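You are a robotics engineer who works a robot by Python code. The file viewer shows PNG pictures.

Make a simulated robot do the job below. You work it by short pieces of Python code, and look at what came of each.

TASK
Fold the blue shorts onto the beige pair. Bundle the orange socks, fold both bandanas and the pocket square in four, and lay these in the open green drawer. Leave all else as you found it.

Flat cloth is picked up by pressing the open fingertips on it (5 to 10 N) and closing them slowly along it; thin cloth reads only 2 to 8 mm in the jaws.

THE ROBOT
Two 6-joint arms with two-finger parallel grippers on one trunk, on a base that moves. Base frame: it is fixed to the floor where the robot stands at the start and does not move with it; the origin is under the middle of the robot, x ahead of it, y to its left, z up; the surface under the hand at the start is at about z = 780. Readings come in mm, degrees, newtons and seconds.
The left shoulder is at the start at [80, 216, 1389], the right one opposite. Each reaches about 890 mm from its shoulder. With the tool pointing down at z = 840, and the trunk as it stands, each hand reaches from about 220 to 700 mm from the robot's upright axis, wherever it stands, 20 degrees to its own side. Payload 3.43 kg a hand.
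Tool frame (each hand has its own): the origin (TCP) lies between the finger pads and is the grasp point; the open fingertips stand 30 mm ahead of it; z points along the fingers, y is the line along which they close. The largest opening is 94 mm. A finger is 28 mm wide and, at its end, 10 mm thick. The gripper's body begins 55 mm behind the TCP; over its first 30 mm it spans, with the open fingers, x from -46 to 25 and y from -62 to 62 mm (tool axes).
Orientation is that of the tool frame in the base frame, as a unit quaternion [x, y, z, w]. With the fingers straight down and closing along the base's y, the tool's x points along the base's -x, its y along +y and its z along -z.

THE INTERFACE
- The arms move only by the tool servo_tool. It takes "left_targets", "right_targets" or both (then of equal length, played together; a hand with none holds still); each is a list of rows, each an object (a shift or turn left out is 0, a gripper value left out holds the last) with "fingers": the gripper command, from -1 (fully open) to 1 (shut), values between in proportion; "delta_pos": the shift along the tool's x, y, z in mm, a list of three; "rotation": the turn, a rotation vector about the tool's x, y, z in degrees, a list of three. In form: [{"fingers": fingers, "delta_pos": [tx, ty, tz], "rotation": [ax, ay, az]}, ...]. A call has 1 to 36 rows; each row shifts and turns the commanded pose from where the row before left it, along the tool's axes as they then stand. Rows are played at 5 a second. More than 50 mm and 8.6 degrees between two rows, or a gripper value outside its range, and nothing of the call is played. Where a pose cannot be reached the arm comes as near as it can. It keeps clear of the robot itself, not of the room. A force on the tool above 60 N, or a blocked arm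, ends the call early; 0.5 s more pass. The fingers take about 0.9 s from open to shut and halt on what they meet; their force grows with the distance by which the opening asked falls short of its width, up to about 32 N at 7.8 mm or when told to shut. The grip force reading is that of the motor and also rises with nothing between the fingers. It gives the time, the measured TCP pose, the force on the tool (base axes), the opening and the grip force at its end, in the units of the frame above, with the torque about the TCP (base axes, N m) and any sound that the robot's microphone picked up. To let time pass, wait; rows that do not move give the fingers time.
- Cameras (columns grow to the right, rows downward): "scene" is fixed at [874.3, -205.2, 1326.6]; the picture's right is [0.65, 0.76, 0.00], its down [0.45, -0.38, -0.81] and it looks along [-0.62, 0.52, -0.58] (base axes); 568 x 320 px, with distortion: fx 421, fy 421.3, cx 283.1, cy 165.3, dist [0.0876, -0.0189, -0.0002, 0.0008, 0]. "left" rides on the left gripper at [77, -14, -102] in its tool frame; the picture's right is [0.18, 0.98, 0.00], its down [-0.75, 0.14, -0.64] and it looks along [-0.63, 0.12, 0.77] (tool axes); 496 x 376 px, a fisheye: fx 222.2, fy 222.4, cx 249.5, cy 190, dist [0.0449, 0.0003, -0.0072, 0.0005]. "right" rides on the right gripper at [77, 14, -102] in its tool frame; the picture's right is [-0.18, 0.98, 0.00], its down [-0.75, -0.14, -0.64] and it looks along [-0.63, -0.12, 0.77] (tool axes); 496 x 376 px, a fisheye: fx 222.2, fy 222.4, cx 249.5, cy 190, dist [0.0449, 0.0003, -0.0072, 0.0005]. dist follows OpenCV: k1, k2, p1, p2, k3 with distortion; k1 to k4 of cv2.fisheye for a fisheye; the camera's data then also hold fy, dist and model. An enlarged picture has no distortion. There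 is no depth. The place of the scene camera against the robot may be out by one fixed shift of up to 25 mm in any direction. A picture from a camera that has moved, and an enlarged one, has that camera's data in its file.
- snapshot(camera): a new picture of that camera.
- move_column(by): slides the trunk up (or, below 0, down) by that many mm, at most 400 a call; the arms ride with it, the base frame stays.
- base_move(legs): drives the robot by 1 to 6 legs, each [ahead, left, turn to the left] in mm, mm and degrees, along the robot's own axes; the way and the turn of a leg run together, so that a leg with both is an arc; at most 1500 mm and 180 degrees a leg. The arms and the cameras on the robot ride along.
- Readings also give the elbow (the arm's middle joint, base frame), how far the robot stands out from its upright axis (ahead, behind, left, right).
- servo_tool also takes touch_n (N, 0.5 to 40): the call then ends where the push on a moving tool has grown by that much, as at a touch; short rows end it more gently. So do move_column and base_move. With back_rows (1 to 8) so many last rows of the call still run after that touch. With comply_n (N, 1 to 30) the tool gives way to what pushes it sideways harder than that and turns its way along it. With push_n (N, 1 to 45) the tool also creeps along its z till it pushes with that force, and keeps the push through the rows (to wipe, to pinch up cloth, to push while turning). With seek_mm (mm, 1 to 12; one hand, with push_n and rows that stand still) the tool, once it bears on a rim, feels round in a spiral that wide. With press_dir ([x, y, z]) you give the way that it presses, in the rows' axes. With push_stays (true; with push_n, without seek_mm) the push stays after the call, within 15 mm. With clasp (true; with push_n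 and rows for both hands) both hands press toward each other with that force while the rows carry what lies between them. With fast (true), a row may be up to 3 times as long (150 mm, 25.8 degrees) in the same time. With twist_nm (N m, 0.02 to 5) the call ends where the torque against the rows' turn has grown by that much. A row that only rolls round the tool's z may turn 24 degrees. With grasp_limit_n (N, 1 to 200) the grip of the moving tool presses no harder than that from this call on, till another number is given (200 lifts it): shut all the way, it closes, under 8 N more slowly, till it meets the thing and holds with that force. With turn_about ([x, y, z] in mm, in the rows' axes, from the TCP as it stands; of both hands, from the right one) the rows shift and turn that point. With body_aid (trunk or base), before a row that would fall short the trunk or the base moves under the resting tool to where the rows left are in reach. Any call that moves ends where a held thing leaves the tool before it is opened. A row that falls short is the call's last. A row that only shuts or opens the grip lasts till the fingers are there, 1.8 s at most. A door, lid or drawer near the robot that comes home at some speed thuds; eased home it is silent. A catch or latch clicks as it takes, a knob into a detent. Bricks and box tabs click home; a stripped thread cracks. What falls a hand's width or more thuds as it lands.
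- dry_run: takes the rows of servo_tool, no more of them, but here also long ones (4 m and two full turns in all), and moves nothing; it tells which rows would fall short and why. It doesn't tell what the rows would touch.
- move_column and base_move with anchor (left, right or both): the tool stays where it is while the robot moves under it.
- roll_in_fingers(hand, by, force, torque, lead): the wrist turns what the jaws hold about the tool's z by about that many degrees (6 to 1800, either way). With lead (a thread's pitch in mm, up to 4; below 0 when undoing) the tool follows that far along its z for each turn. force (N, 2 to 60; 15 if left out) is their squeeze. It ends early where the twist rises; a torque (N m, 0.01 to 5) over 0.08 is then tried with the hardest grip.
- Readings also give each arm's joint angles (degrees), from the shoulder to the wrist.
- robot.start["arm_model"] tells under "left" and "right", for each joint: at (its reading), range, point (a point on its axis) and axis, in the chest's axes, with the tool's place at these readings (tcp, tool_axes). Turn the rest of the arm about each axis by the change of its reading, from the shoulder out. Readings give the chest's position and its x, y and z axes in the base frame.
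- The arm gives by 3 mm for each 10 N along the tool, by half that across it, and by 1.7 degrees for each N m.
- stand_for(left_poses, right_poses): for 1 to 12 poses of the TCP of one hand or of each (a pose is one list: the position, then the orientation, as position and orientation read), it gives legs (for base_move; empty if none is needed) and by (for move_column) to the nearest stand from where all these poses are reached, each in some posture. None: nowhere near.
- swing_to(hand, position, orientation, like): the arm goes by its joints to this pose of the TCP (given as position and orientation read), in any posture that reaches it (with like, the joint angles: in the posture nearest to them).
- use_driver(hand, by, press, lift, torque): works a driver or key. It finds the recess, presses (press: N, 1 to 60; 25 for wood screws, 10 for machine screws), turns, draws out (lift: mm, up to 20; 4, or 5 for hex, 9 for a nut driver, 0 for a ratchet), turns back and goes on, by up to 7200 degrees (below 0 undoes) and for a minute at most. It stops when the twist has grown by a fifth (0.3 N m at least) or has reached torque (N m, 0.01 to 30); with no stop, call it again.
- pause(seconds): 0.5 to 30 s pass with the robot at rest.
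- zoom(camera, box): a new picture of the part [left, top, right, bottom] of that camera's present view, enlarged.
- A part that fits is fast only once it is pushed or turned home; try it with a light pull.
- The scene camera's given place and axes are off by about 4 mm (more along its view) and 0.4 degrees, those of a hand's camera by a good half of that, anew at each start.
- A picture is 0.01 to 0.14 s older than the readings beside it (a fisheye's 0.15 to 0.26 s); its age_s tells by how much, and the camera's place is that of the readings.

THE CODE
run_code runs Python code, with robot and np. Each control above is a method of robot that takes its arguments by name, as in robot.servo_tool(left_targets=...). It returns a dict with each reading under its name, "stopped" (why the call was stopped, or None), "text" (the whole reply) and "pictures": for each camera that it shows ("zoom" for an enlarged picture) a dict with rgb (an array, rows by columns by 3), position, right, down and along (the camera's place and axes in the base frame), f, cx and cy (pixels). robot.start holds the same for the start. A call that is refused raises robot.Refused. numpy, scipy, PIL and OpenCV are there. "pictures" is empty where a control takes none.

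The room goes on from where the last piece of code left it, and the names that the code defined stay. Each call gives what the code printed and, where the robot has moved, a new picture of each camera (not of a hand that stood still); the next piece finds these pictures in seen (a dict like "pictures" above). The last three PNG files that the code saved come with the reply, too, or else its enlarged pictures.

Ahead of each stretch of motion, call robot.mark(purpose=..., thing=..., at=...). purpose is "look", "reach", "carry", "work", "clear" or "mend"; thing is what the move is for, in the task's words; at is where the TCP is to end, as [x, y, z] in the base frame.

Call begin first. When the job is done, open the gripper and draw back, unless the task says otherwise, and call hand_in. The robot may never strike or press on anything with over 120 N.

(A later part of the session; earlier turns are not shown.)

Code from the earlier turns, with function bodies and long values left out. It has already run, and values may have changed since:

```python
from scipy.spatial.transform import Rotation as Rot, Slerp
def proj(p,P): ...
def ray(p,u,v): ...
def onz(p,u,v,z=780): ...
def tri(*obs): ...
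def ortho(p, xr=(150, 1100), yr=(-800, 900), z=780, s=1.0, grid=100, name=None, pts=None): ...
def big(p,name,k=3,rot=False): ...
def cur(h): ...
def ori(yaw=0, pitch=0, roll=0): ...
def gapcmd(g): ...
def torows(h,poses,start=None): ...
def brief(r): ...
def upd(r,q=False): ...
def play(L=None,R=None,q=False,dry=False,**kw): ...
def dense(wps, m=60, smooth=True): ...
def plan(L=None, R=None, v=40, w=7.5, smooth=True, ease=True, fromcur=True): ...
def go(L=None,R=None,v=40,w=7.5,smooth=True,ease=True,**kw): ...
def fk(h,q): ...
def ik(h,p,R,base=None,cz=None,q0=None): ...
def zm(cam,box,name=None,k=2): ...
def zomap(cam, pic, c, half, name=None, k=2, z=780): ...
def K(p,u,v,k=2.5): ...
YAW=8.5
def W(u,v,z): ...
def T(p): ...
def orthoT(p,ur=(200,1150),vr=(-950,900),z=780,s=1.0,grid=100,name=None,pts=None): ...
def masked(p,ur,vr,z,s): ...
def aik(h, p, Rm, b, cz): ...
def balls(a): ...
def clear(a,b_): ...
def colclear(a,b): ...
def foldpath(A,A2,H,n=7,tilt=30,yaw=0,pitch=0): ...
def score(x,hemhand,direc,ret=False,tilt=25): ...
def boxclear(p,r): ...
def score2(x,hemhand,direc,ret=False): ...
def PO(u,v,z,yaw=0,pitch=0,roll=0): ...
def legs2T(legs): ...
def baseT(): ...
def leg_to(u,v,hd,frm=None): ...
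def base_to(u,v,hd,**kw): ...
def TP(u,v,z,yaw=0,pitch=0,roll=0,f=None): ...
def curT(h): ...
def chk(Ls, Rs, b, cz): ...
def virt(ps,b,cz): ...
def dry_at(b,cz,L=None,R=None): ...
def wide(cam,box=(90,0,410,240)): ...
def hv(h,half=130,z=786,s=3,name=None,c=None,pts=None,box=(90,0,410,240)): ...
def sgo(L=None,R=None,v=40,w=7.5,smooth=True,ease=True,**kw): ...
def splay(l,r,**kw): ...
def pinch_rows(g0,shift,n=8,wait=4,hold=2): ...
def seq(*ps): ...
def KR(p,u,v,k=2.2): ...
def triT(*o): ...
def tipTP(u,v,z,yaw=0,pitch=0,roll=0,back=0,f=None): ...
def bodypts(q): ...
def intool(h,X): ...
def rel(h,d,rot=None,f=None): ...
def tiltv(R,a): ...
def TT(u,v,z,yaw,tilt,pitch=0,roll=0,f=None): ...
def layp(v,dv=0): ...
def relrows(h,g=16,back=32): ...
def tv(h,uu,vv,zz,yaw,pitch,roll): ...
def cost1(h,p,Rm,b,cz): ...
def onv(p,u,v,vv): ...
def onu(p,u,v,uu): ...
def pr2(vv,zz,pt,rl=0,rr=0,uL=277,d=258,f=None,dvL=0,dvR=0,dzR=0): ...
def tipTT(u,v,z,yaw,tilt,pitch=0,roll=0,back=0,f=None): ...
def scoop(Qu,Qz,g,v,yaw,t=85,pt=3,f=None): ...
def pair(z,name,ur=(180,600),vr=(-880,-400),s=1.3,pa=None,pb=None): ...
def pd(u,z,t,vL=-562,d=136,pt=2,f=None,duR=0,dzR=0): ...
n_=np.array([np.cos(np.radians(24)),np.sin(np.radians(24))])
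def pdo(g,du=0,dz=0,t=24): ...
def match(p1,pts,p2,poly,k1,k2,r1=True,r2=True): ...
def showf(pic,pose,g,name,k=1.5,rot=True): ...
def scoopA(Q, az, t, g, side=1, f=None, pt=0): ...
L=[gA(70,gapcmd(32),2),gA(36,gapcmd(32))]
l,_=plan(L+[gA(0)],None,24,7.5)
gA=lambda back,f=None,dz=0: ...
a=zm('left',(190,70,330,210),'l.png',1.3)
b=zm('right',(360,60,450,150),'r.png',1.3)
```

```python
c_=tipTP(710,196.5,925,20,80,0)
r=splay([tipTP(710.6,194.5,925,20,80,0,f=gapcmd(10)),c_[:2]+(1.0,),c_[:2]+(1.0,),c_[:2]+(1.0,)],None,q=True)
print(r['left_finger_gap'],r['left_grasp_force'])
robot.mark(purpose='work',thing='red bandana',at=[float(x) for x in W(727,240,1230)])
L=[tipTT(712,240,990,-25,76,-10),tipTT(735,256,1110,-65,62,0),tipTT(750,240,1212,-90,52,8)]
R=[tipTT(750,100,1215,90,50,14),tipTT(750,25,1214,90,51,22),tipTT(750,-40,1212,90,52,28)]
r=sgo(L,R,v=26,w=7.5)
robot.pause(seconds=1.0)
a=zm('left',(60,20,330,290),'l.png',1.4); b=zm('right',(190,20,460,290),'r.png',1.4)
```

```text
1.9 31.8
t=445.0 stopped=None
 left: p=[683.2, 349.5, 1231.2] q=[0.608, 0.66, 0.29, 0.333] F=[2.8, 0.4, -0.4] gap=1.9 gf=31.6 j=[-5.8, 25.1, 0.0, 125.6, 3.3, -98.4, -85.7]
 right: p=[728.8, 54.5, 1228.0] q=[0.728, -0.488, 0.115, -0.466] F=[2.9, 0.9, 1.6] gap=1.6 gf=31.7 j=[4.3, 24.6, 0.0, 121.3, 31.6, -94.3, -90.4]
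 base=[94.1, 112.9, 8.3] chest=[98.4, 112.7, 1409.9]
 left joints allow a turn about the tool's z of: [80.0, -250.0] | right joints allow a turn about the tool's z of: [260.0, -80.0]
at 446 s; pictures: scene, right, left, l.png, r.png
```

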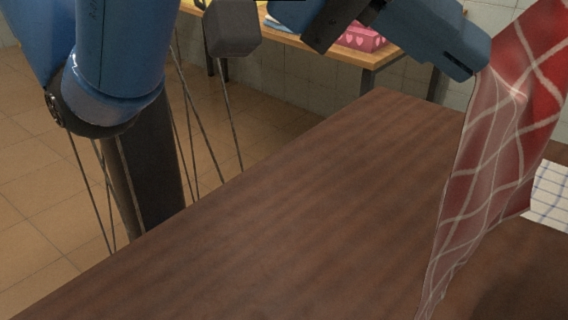

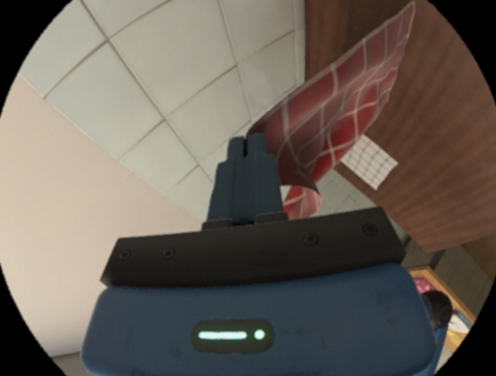

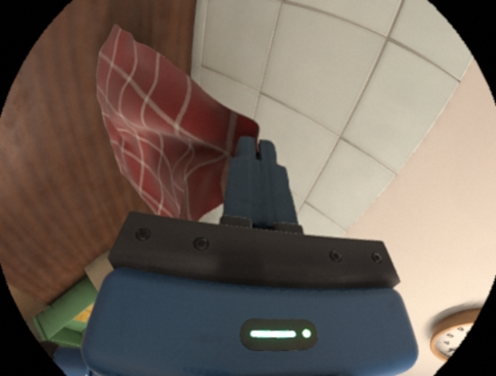

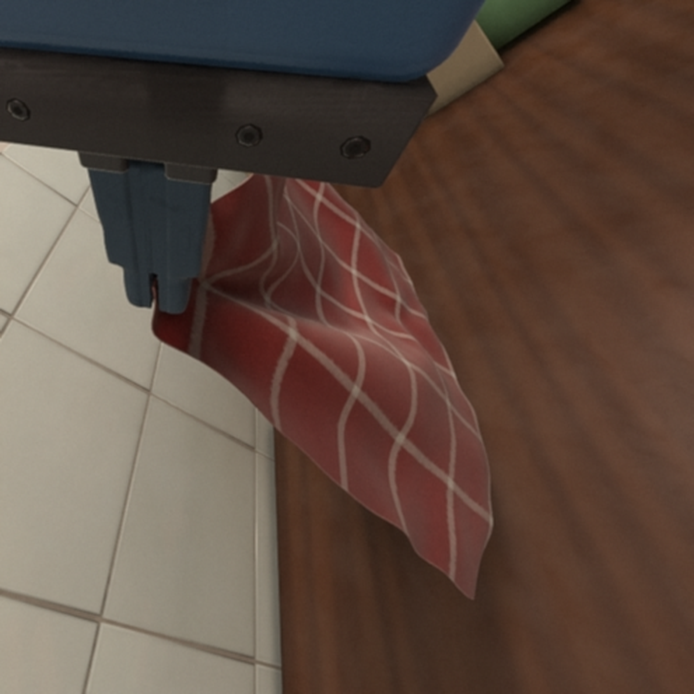

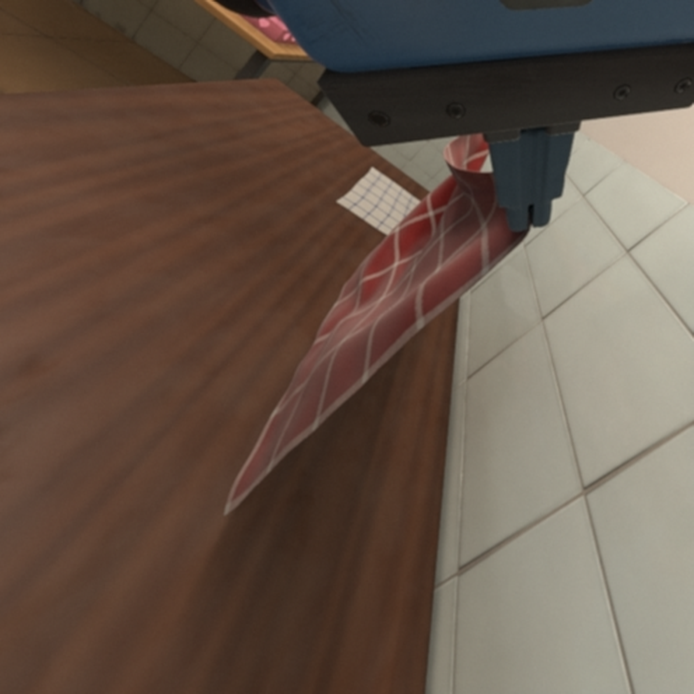

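```python
def tipR(u,v,z,hd,yaw,tilt,pitch=0,roll=0,f=None):
    R=Rot.from_euler('z',hd,degrees=True)*tiltv(ori(YAW+yaw,pitch,roll),tilt); return (W(u,v,z)-30*R.apply([0,0,1]),R,f)
def pr3(vv,zz,t,pL=22,pR=12,uL=268,d=300,f=None,dvR=0,dzR=0):
    return tipR(uL,vv,zz,90,-90,t,pL,f=f),tipR(uL+d,vv+dvR,zz+dzR,90,90,t,pR,f=f)
P=[pr3(405,1135,50),pr3(320,1085,44),pr3(245,1040,35),pr3(135,932,22,26),pr3(200,905,20,24),pr3(262,855,18,20),pr3(305,795,14,16)]
chk([p[0] for p in P],[p[1] for p in P],(105,-225,75),1410)
dry_at((105,-225,75),1410,[p[0] for p in P],[p[1] for p in P])
```

```text
L [ 256.8  383.7 1152.9] [-24.  27. 106.  80.] vio 0 R [ 574.2  382.5 1153.9] [-18.  40.  85.  86.] vio 0 arm-arm 222 col 93 box 377
L [ 256.8  300.7 1105. ] [-30.  17. 114.  84.] vio 0 R [ 574.2  299.6 1106.1] [-23.  30.  96.  95.] vio 0 arm-arm 222 col 62 box 321
L [ 256.8  229.  1062.8] [-36.  10. 118.  89.] vio 0 R [ 574.2  228.2 1064. ] [-27.  23. 102. 104.] vio 0 arm-arm 218 col 51 box 283
L [254.8 124.9 957. ] [-44.  -3. 115.  78.] vio 0 R [574.2 124.  959.2] [-33.  12. 102. 106.] vio 0 arm-arm 179 col 46 box 231
L [255.8 190.6 930.8] [-34.   3. 104.  77.] vio 0 R [574.2 190.  932.6] [-26.  19.  88.  99.] vio 0 arm-arm 214 col 56 box 266
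L [257.7 253.3 881.8] [-28.  12.  87.  72.] vio 0 R [574.2 252.9 882.9] [-21.  27.  67.  87.] vio 0 arm-arm 219 col 60 box 312
L [259.7 298.  823. ] [-25.  21.  65.  66.] vio 0 R [574.2 297.9 823.5] [-17.  40.  36.  71.] vio 0 arm-arm 212 col 78 box 380
every row is in reach
at 446 s; pictures: scene
```

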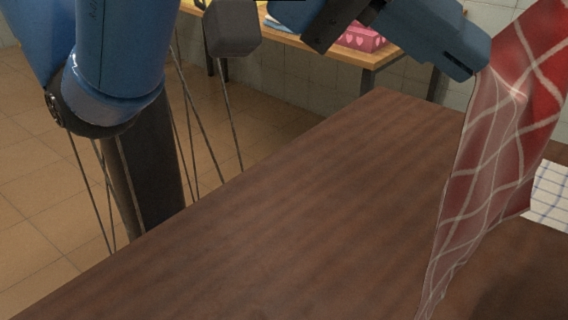

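```python
robot.mark(purpose='carry',thing='red bandana',at=[float(x) for x in P[0][0][0]])
r=base_to(105,-222,75)
P0=pr3(400,1150,50)
r=sgo([P0[0]],[P0[1]],v=24,w=6)
robot.pause(seconds=1.0)
s1=zm('scene',(250,0,500,190),'s.png',1.8)
a=zm('left',(60,20,330,290),'l.png',1.4); b=zm('right',(190,20,460,290),'r.png',1.4)
```

```text
t=450.2 stopped=None
 left: p=[65.3, 418.8, 1230.4] q=[0.082, 0.894, 0.432, 0.088] F=[1.5, 3.0, -1.0] gap=1.9 gf=32.0 j=[-5.8, 25.1, 0.0, 125.5, 3.2, -98.3, -85.8]
 right: p=[362.0, 385.9, 1227.6] q=[0.875, 0.054, -0.192, -0.441] F=[0.2, 2.2, 1.6] gap=1.6 gf=31.8 j=[4.3, 24.6, 0.0, 121.4, 31.5, -94.2, -90.3]
 base=[145.7, -207.2, 83.3] chest=[141.6, -207.6, 1409.9]
 cut short: leg 1
baseT [ 113.5 -226.5   74.8]
t=453.4 stopped=None
 left: p=[198.5, 412.0, 1168.1] q=[0.014, 0.893, 0.428, 0.14] F=[0.8, 4.5, -1.4] gap=1.9 gf=32.5 j=[-23.2, 21.7, 0.0, 114.5, -8.8, -83.2, -65.1]
 right: p=[511.1, 458.1, 1169.3] q=[0.896, 0.111, -0.125, -0.411] F=[1.7, 3.2, 2.3] gap=1.6 gf=32.0 j=[17.4, 34.9, 0.0, 92.8, 35.3, -88.6, -116.4]
 base=[145.8, -207.5, 83.3] chest=[142.2, -208.1, 1409.9]
 left joints allow a turn about the tool's z of: [100.0, -230.0] | right joints allow a turn about the tool's z of: [280.0, -50.0]
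at 454 s; pictures: scene, right, left, s.png, l.png, r.png
```

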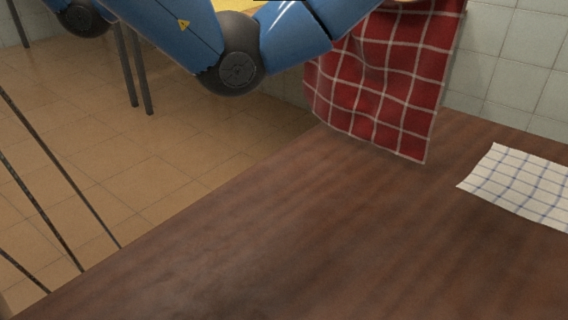

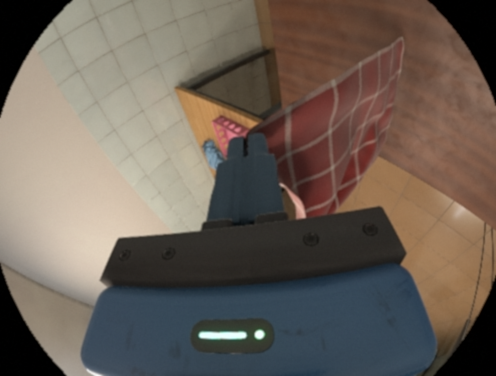

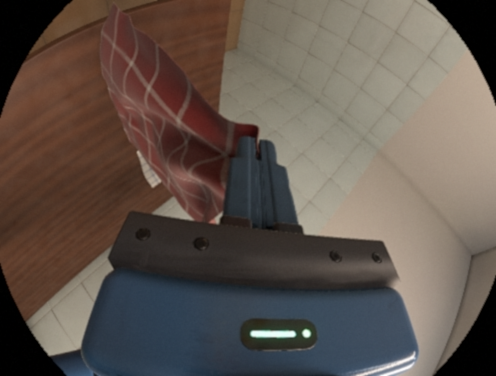

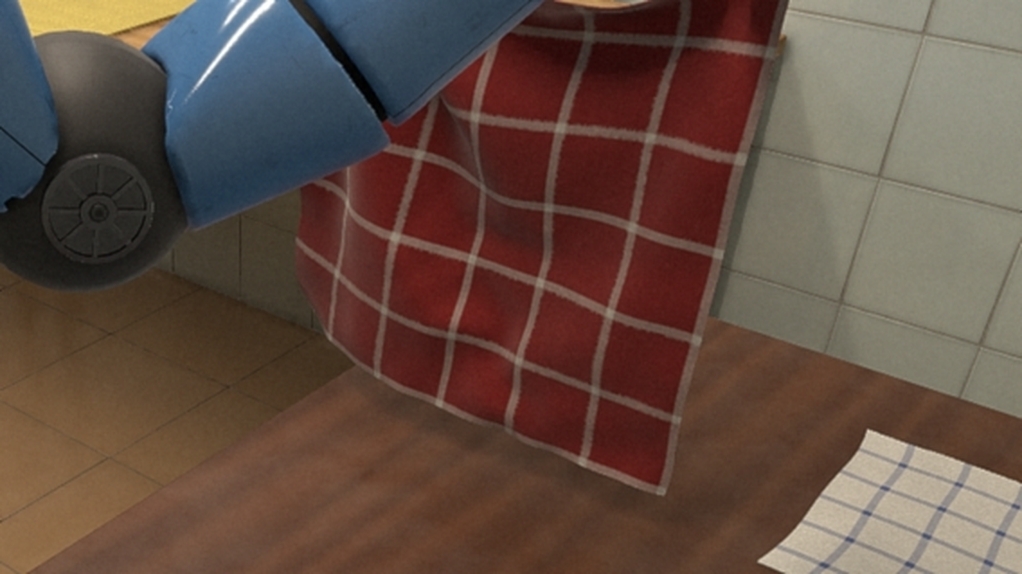

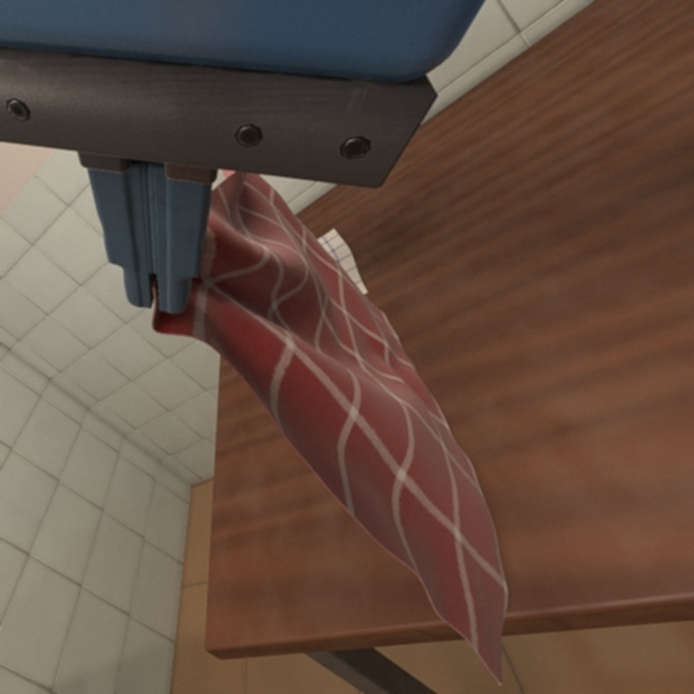

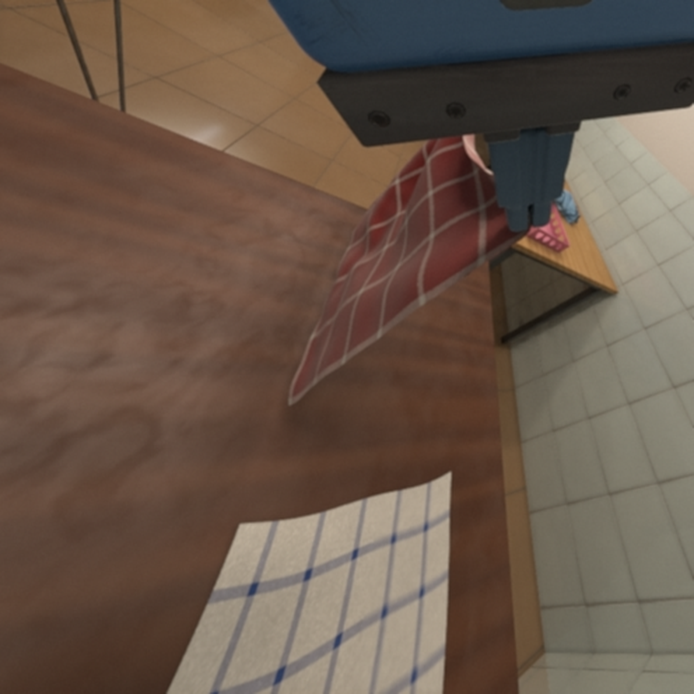

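```python
D_=triT(K(s1,665,494,1.8),KR(b,290,404,1.4)); C_=triT(K(s1,314,313,1.8),KR(a,500,684,1.4)); print('D',D_,'C',C_)
print('bottom stripe1',triT(K(s1,329,336,1.8),KR(a,505,586,1.4)))
print('cross',triT(K(s1,337,273,1.8),KR(a,458,536,1.4)),triT(K(s1,347,208,1.8),KR(a,403,476,1.4)))
print('side',triT(K(s1,741,160,1.8),KR(b,422,301,1.4)),triT(K(s1,718,253,1.8),KR(b,378,337,1.4)),triT(K(s1,697,341,1.8),KR(b,345,362,1.4)),triT(K(s1,678,421,1.8),KR(b,316,383,1.4)))
```

```text
D (array([578.2, 407.7, 808.8]), array([0.2, 0.2])) C (array([243.4, 439.1, 821.1]), array([0.3, 0.3]))
bottom stripe1 (array([282.9, 409.9, 825.8]), array([1.1, 1.1]))
cross (array([287.8, 408.8, 883.1]), array([0.4, 0.4])) (array([295.5, 407.7, 939.7]), array([1.1, 1.1]))
side (array([ 580.5,  398.1, 1050.9]), array([0.8, 0.8])) (array([580.4, 399.9, 991.7]), array([1.9, 1.9])) (array([577.9, 404.3, 929.3]), array([1.1, 1.1])) (array([576.4, 406.5, 868. ]), array([0.4, 0.4]))
at 454 s; pictures: none, as the robot has not moved
```

```python
def pr3(vv,zz,t,pL=18,pR=14,uL=273,d=320,f=None,dvR=0,dzR=14):
    return tipR(uL,vv,zz,90,-90,t,pL,f=f),tipR(uL+d,vv+dvR,zz+dzR,90,90,t,pR,f=f)
P=[pr3(400,1122,50),pr3(380,1111,48),pr3(315,1090,44),pr3(240,1044,35,20),pr3(125,932,24,26)]
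P2=[pr3(200,908,22,22,dzR=10),pr3(262,856,20,18,dzR=5),pr3(305,796,18,14,10,dzR=0)]
l,r_=plan([p[0] for p in P+P2],[p[1] for p in P+P2],30,7.5); play(l,r_,dry=True)
```

```text
every row is in reach
at 454 s; pictures: scene
```

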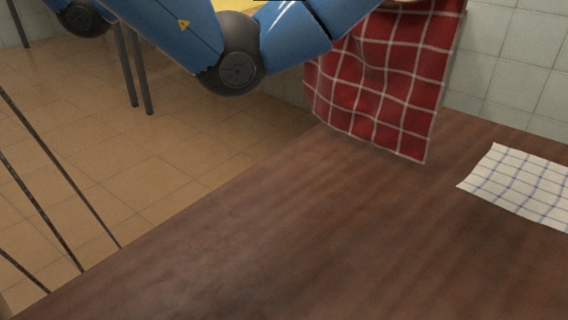

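```python
robot.mark(purpose='work',thing='red bandana',at=[float(x) for x in P[-1][0][0]])
r=sgo([P[0][0]],[P[0][1]],v=14)
s0=zm('scene',(250,0,500,190),'s0.png',1.4)
ok=(not r['stopped']) and r['left_finger_gap']>1.3 and r['right_finger_gap']>1.3
if ok:
    r=sgo([p[0] for p in P[1:]],[p[1] for p in P[1:]],v=22)
    s1=zm('scene',(200,100,460,280),'s.png',1.6)
    orthoT(s1,(200,660),(40,420),z=782,s=2,grid=20,name='s2.png')
```

```text
t=455.6 stopped=None
 left: p=[205.2, 413.1, 1139.9] q=[0.002, 0.899, 0.424, 0.113] F=[1.1, 4.5, -0.1] gap=1.9 gf=32.1 j=[-25.3, 20.7, 0.0, 110.7, -13.6, -80.8, -62.3]
 right: p=[538.8, 462.1, 1154.0] q=[0.892, 0.117, -0.143, -0.413] F=[0.1, 2.8, 1.6] gap=1.6 gf=31.7 j=[20.7, 36.4, 0.0, 86.4, 39.5, -86.9, -121.4]
 base=[145.8, -207.5, 83.3] chest=[142.2, -208.3, 1409.9]
 left joints allow a turn about the tool's z of: [110.0, -230.0] | right joints allow a turn about the tool's z of: [290.0, -50.0]
t=459.9 stopped=None
 left: p=[241.3, 151.8, 955.8] q=[-0.025, 0.954, 0.22, 0.203] F=[0.4, 2.2, -0.4] gap=1.9 gf=31.7 j=[-46.8, -10.3, 0.0, 121.0, -7.2, -76.5, -33.9]
 right: p=[577.0, 199.8, 973.4] q=[0.967, 0.099, -0.133, -0.194] F=[1.5, 1.8, 1.1] gap=1.6 gf=32.2 j=[37.1, 8.1, 0.0, 106.7, 28.7, -109.2, -134.5]
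 base=[145.8, -207.4, 83.3] chest=[142.3, -208.2, 1409.9]
 left joints allow a turn about the tool's z of: [130.0, -200.0] | right joints allow a turn about the tool's z of: [300.0, -30.0]
at 460 s; pictures: scene, right, left, s0.png, s.png, s2.png
```

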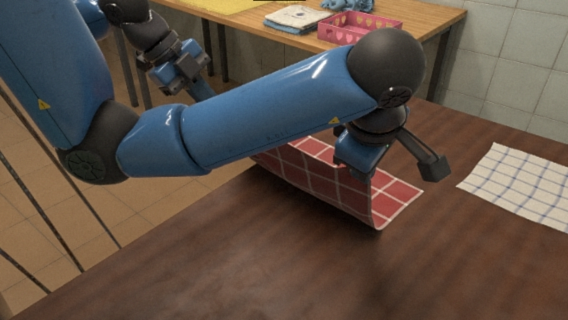

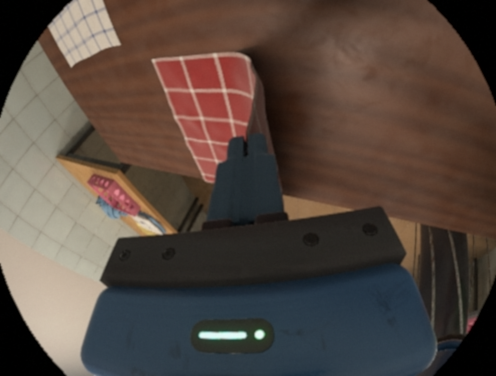

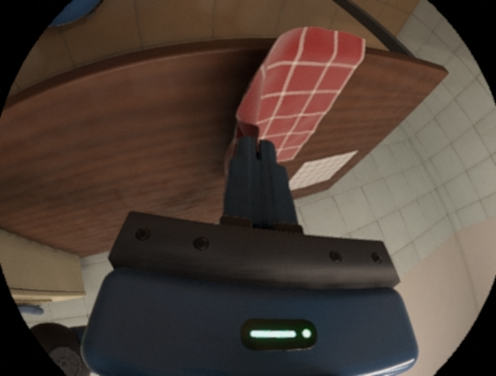

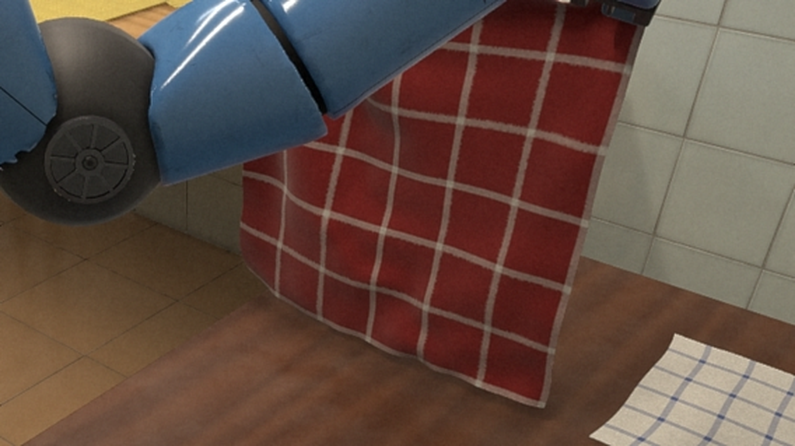

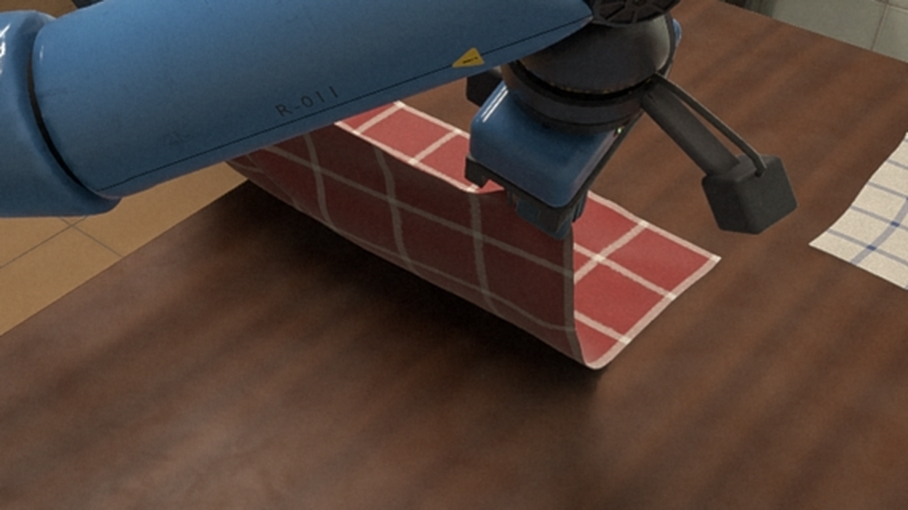

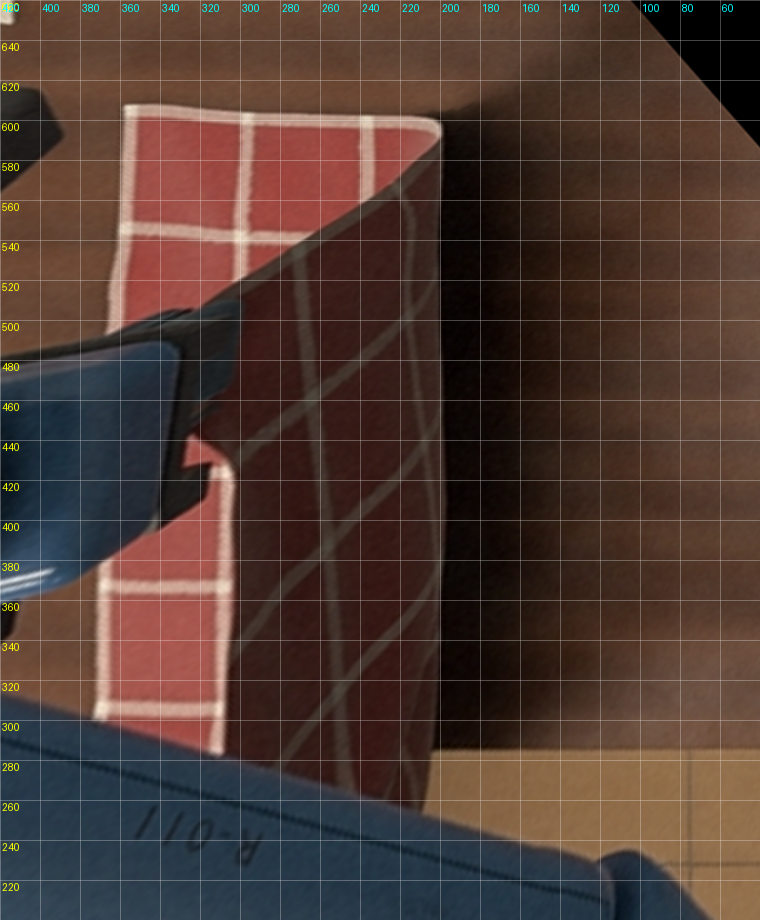

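```python
P2=[pr3(215,922,24,22,dzR=8,uL=271,d=322,dvR=-3),pr3(292,876,24,18,12,dzR=4,uL=269,d=324,dvR=-6),pr3(342,812,24,12,8,dzR=0,uL=268,d=325,dvR=-8)]
Pf=pr3(355,795,24,10,6,dzR=0,uL=268,d=325,dvR=-8)
l,r_=plan([p[0] for p in P2+[Pf]],[p[1] for p in P2+[Pf]],30,7.5); t_=play(l,r_,dry=True)['text']
if 'every row' in t_:
    r=sgo([p[0] for p in P2],[p[1] for p in P2],v=20)
    s1=zm('scene',(200,100,460,280),'s.png',1.6)
    a=zm('left',(150,30,370,250),'l.png',1.4); b=zm('right',(130,30,350,250),'r.png',1.4)
```

```text
every row is in reach
t=463.9 stopped=None
 left: p=[209.3, 365.6, 838.7] q=[-0.05, 0.972, 0.215, 0.085] F=[1.9, 3.2, 0.8] gap=1.9 gf=32.3 j=[-25.6, 16.1, 0.0, 71.5, -6.9, -61.7, -49.9]
 right: p=[543.6, 407.7, 839.8] q=[0.972, 0.087, -0.085, -0.202] F=[1.1, 2.9, -0.3] gap=1.6 gf=32.1 j=[17.6, 32.9, 0.0, 45.4, 22.2, -63.9, -131.9]
 base=[145.8, -207.4, 83.3] chest=[142.3, -208.0, 1409.9]
 left joints allow a turn about the tool's z of: [120.0, -220.0] | right joints allow a turn about the tool's z of: [300.0, -40.0]
at 464 s; pictures: scene, right, left, s.png, l.png, r.png
```

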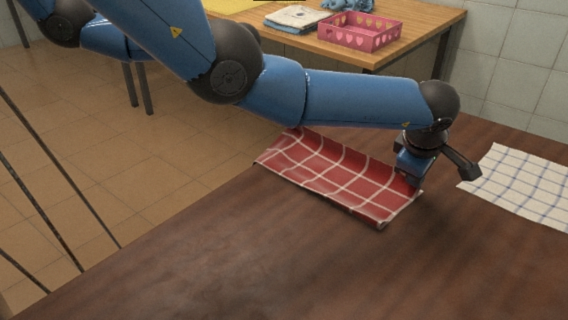

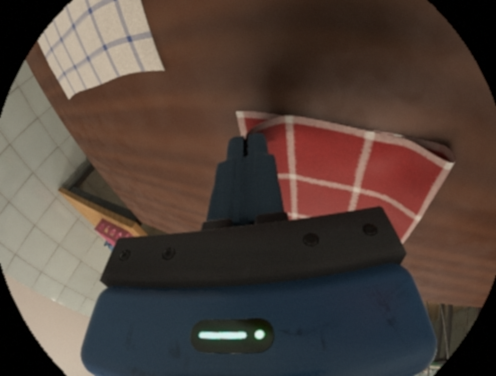

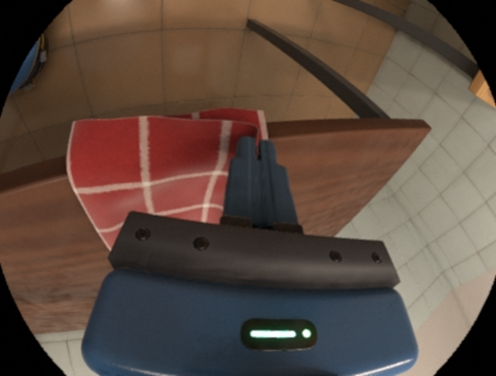

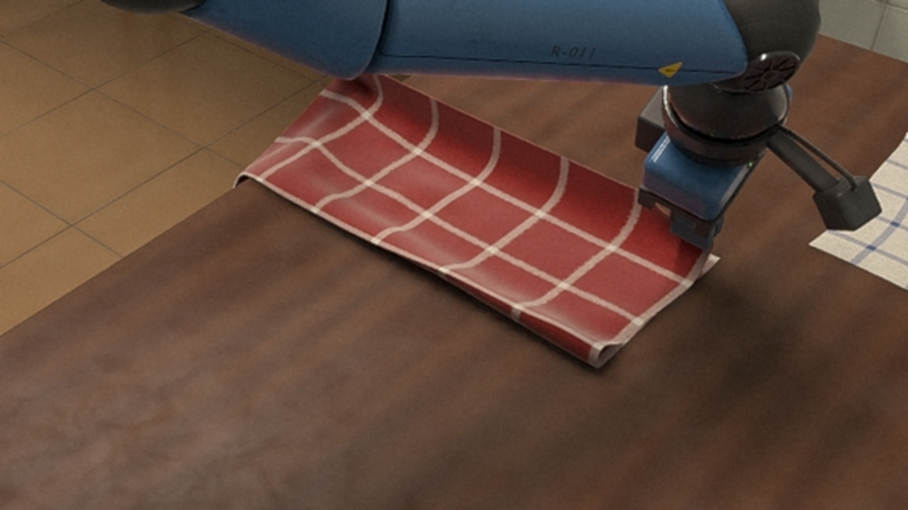

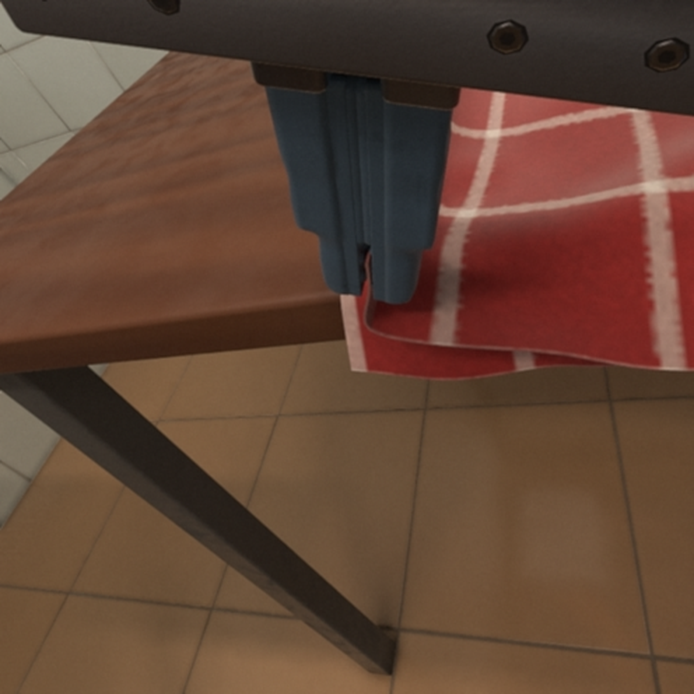

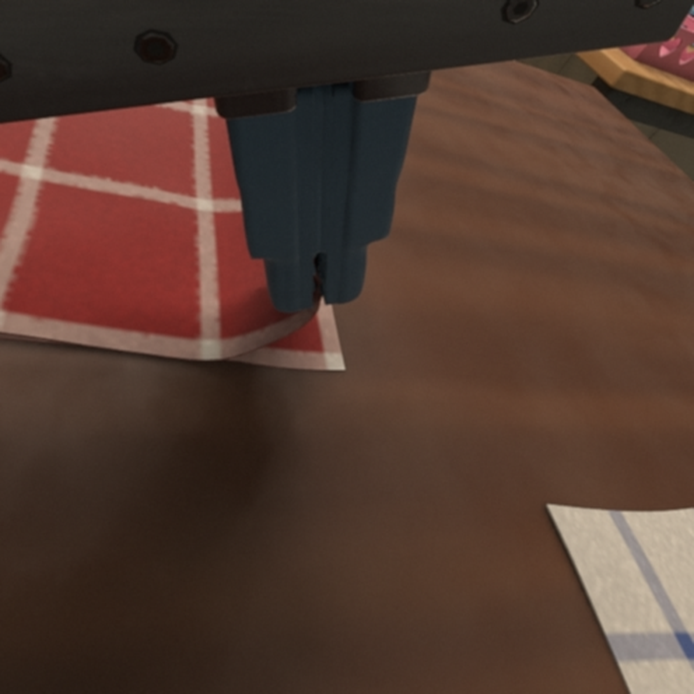

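```python
print('R cross',triT(K(s1,612,248,1.6),KR(b,205,205,1.4)),'R cross2',triT(K(s1,567,286,1.6),KR(b,32,172,1.4)))
print('L cross',triT(K(s1,368,115,1.6),KR(a,458,212,1.4)),'L cross2',triT(K(s1,316,146,1.6),KR(a,653,186,1.4)))
print('tail R',T(onz(*KR(b,344,369,1.4),782)),'tail L at edge',T(onz(*KR(a,341,297,1.4),782)))
print('fold R',T(onz(*K(s1,597,366,1.6),784)))
```

```text
R cross (array([542.7, 316.3, 781.1]), array([0.4, 0.4])) R cross2 (array([541.1, 257.9, 782. ]), array([0.1, 0.1]))
L cross (array([304.5, 328.5, 791.3]), array([1.6, 1.6])) L cross2 (array([302.1, 266.7, 790.2]), array([1.8, 1.8]))
tail R [607.9 356.8 782. ] tail L at edge [282.1 374.3 782. ]
fold R [598.5 201.  784. ]
at 464 s; pictures: none, as the robot has not moved
```

```python
def pf(g,dz=0,dv=0,t=24): 
    return pr3(337+n_[0]*g/2+dv,798+n_[1]*g/2+dz,t,12,8,dzR=-2,uL=267,d=326,dvR=-8,f=gapcmd(g) if g else None)
robot.mark(purpose='clear',thing='red bandana',at=[float(x) for x in W(267,340,900)])
rows=[pf(0,8,3),pf(0,2,1),pf(0),pf(12),pf(24),pf(32),pf(32,1),pf(32,10),pf(32,30),pf(32,60,-5),pf(32,90,-12),pf(32,105,-16)]
r=splay([p[0] for p in rows],[p[1] for p in rows])
s1=zm('scene',(200,100,460,280),'s.png',1.6)
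a=zm('left',(130,10,370,250),'l.png',1.4); b=zm('right',(130,10,370,250),'r.png',1.4)
```

```text
t=467.1 stopped=None
 left: p=[209.9, 358.5, 936.1] q=[-0.05, 0.972, 0.213, 0.089] F=[-1.0, 2.9, -2.2] gap=32.4 gf=0.1 j=[-26.0, 15.1, 0.0, 90.5, -5.9, -79.5, -51.6]
 right: p=[544.2, 399.6, 934.9] q=[0.972, 0.087, -0.083, -0.204] F=[1.5, 2.1, 0.3] gap=31.9 gf=0.0 j=[18.0, 28.1, 0.0, 70.7, 19.9, -82.9, -124.6]
 base=[145.8, -207.5, 83.3] chest=[142.3, -207.9, 1409.9]
 left joints allow a turn about the tool's z of: [120.0, -220.0] | right joints allow a turn about the tool's z of: [290.0, -40.0]
at 467 s; pictures: scene, right, left, s.png, l.png, r.png
```

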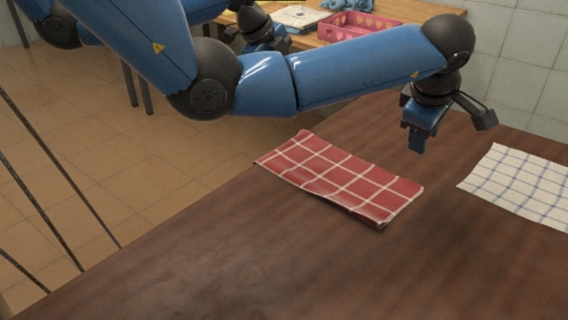

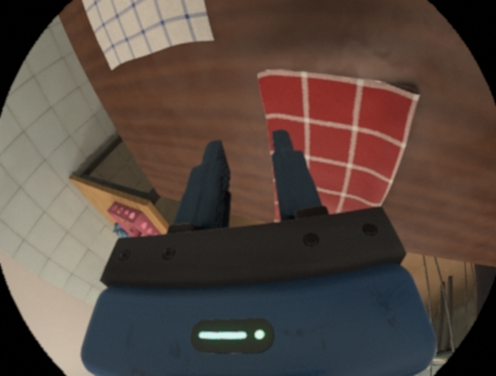

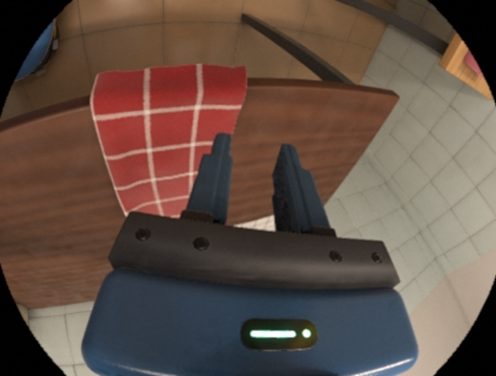

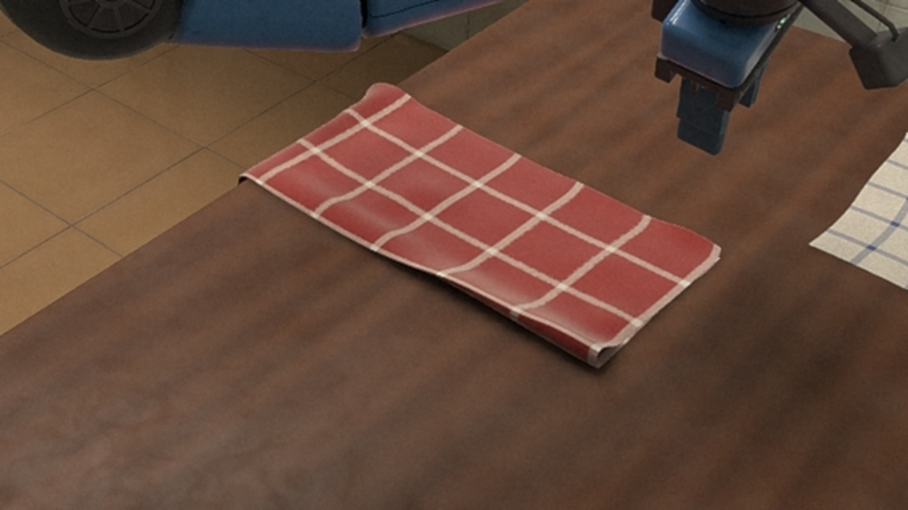

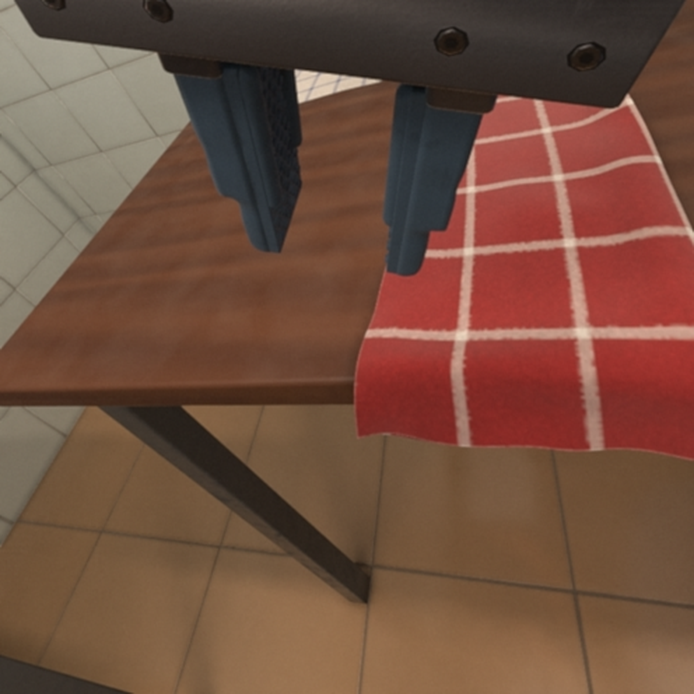

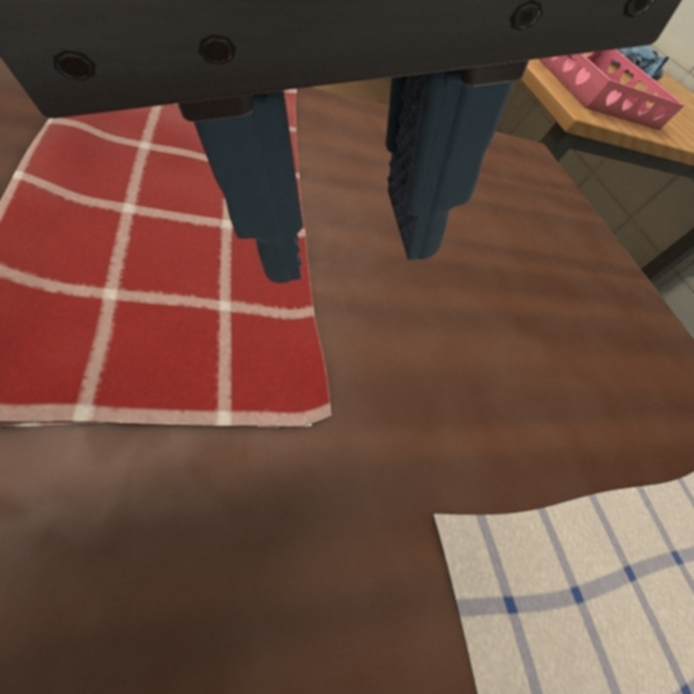

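```python
robot.mark(purpose='reach',thing='red bandana',at=[float(x) for x in W(193,362,806)])
r=base_to(-240,280,0)
print(curT('left'),curT('right'))
L=[tipTT(262,340,880,-90,45,8,f=gapcmd(62)),tipTT(222,363,790,-90,78,3)]
R=[tipTT(290,120,885,90,45,5,f=gapcmd(62)),tipTT(222,219,790,90,78,3)]
r=sgo(L,R,v=36,w=8)
a=zm('left',(150,10,370,230),'l.png',1.6); b=zm('right',(130,10,350,230),'r.png',1.6)
```

```text
t=471.0 stopped=None
 left: p=[274.9, 331.5, 936.3] q=[0.539, 0.809, 0.119, 0.199] F=[2.4, 0.1, -1.3] gap=32.4 gf=0.0 j=[-26.0, 15.1, 0.0, 90.5, -5.9, -79.5, -51.6]
 right: p=[410.7, 23.4, 934.7] q=[0.831, -0.509, 0.055, -0.215] F=[1.6, -0.2, 1.4] gap=31.9 gf=0.0 j=[17.9, 28.2, 0.0, 70.7, 20.0, -82.9, -124.6]
 base=[-292.6, 233.7, 10.0] chest=[-287.2, 232.4, 1409.9]
 cut short: leg 1
baseT [-254.8  274.4    1.5]
[320.9 287.2 936.3] [409.6 -37.6 934.7]
t=474.5 stopped=None
 left: p=[136.1, 389.8, 796.9] q=[0.521, 0.579, 0.462, 0.424] F=[5.2, 0.0, -0.8] gap=62.4 gf=0.2 j=[-36.2, -12.1, 0.0, 68.3, -119.2, -35.9, 42.6]
 right: p=[158.6, 244.8, 795.8] q=[0.6, -0.494, 0.396, -0.489] F=[3.2, 0.5, 2.3] gap=61.8 gf=0.1 j=[-41.7, -10.1, 0.0, 66.1, -111.2, -42.7, 38.3]
 base=[-292.7, 234.2, 10.0] chest=[-287.4, 234.3, 1409.9]
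 left joints allow a turn about the tool's z of: [210.0, -130.0] | right joints allow a turn about the tool's z of: [130.0, -210.0]
at 475 s; pictures: scene, right, left, l.png, r.png
```

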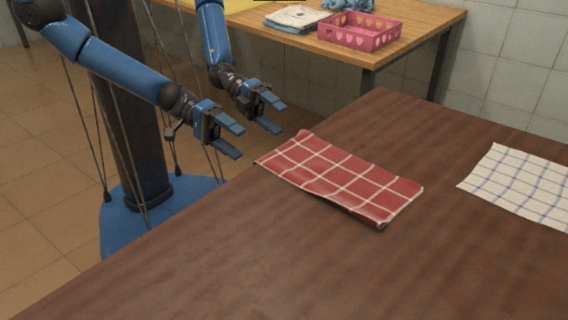

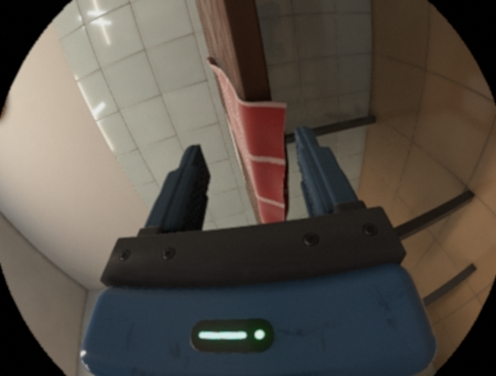

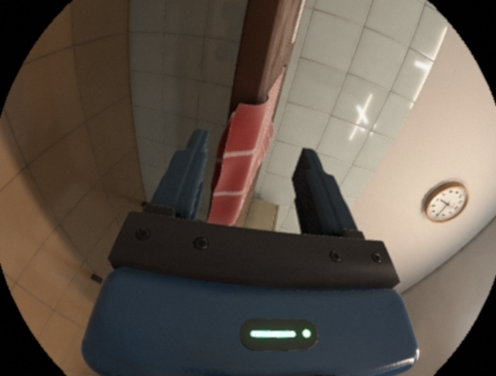

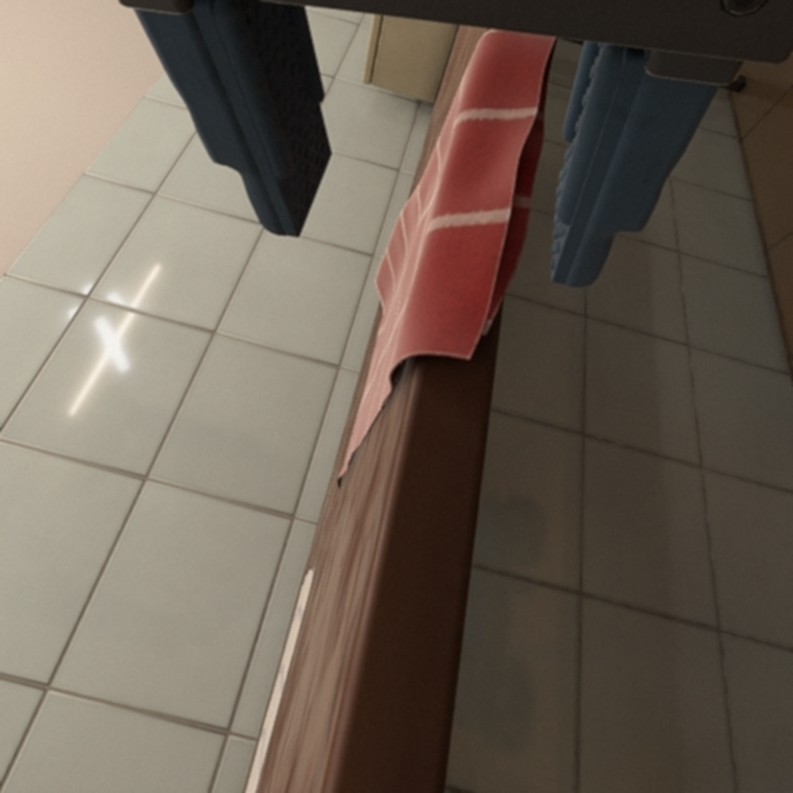

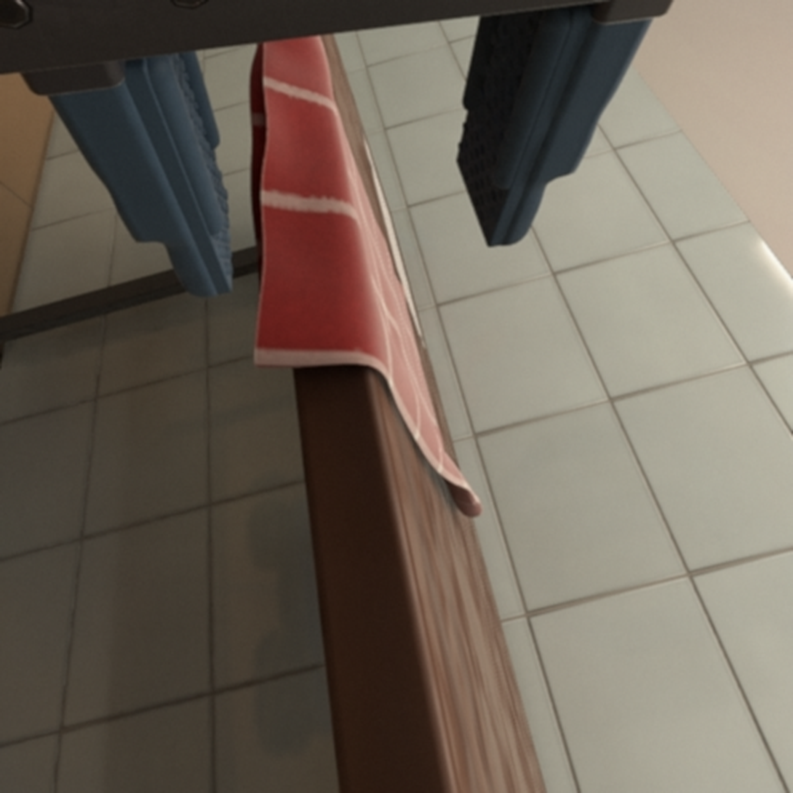

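```python
print('top1',triT(KR(a,509,213,1.6),KR(b,264,81,1.6)))
print('top2',triT(KR(a,538,112,1.6),KR(b,261,198,1.6)))
print('bot1',triT(KR(a,529,202,1.6),KR(b,252,119,1.6)))
print('Ktop',[onv(*KR(a,470,359,1.6),vv) for vv in (378,381,384)], onu(*KR(a,410,355,1.6),281))
print('Kbot',[onv(*KR(a,487,333,1.6),vv) for vv in (370,373,376)])
print('E',[onv(*KR(b,255,364,1.6),vv) for vv in (200,203,206)], onu(*KR(b,368,366,1.6),281),onu(*KR(b,294,368,1.6),281))
a=zm('left',(195,80,255,140),'l.png',1.4); b=zm('right',(255,85,315,145),'r.png',1.4)
```

```text
top1 (array([261.4, 326.8, 761.6]), array([1.3, 1.3]))
top2 (array([265.4, 268.9, 753.9]), array([0.9, 0.9]))
bot1 (array([268.9, 313.9, 752.6]), array([1.3, 1.3]))
Ktop [array([269.4, 378. , 767.3]), array([261.7, 381. , 768.9]), array([254. , 384. , 770.5])] [281.  377.4 784.6]
Kbot [array([266. , 370. , 763.9]), array([259.3, 373. , 765.5]), array([252.5, 376. , 767. ])]
E [array([244.7, 200. , 753. ]), array([251.9, 203. , 750.6]), array([259.2, 206. , 748.2])] [281.  204.7 778.1] [281.  210.3 754.1]
at 475 s; pictures: l.png, r.png
```

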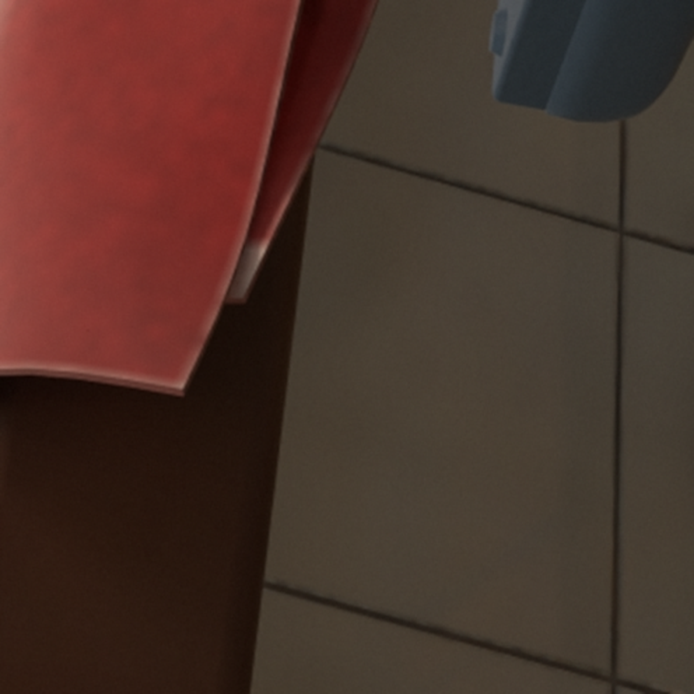

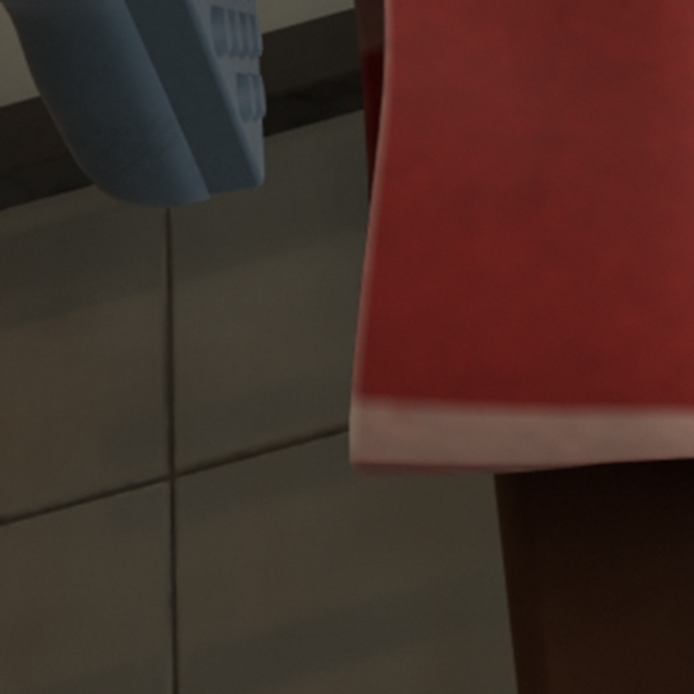

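```python
robot.mark(purpose='reach',thing='red bandana',at=[float(x) for x in W(245,355,786)])
vLs,vRs=355,221
r=sgo([scoop(250,745,62,vLs,-90),scoop(286,745,62,vLs,-90)],[scoop(250,736,62,vRs,90),scoop(288,736,62,vRs,90)],v=18,smooth=False,q=True)
QL=[(286,747),(284,749),(280,751),(276.5,753),(275.5,758),(274,765),(273,772),(273,778),(274,781)]
QR=[(288,741),(286,746),(281,750),(276.5,753),(274,758),(273,765),(273,772),(274,778),(275,781)]
r=splay([scoop(u_,z_,62,vLs,-90) for u_,z_ in QL],[scoop(u_,z_,62,vRs,90) for u_,z_ in QR])
a=zm('left',(185,90,265,170),'l.png',1.3); b=zm('right',(245,95,325,175),'r.png',1.3)
s1=zm('scene',(225,110,325,175),'s.png',1.6)
```

```text
t=478.6 stopped=None
 left: p=[191.7, 388.9, 813.8] q=[0.494, 0.546, 0.499, 0.457] F=[6.1, -0.2, -1.8] gap=62.4 gf=0.2 j=[-31.2, -3.5, 0.0, 57.9, -135.3, -39.4, 55.3]
 right: p=[213.1, 254.5, 814.4] q=[0.571, -0.467, 0.428, -0.523] F=[3.0, 0.6, 1.2] gap=61.8 gf=0.1 j=[-34.0, -2.9, 0.0, 57.6, -127.7, -42.7, 49.6]
 base=[-292.7, 234.2, 10.0] chest=[-287.4, 234.3, 1409.9]
 left joints allow a turn about the tool's z of: [220.0, -110.0] | right joints allow a turn about the tool's z of: [120.0, -220.0]
at 479 s; pictures: scene, right, left, l.png, r.png, s.png
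```

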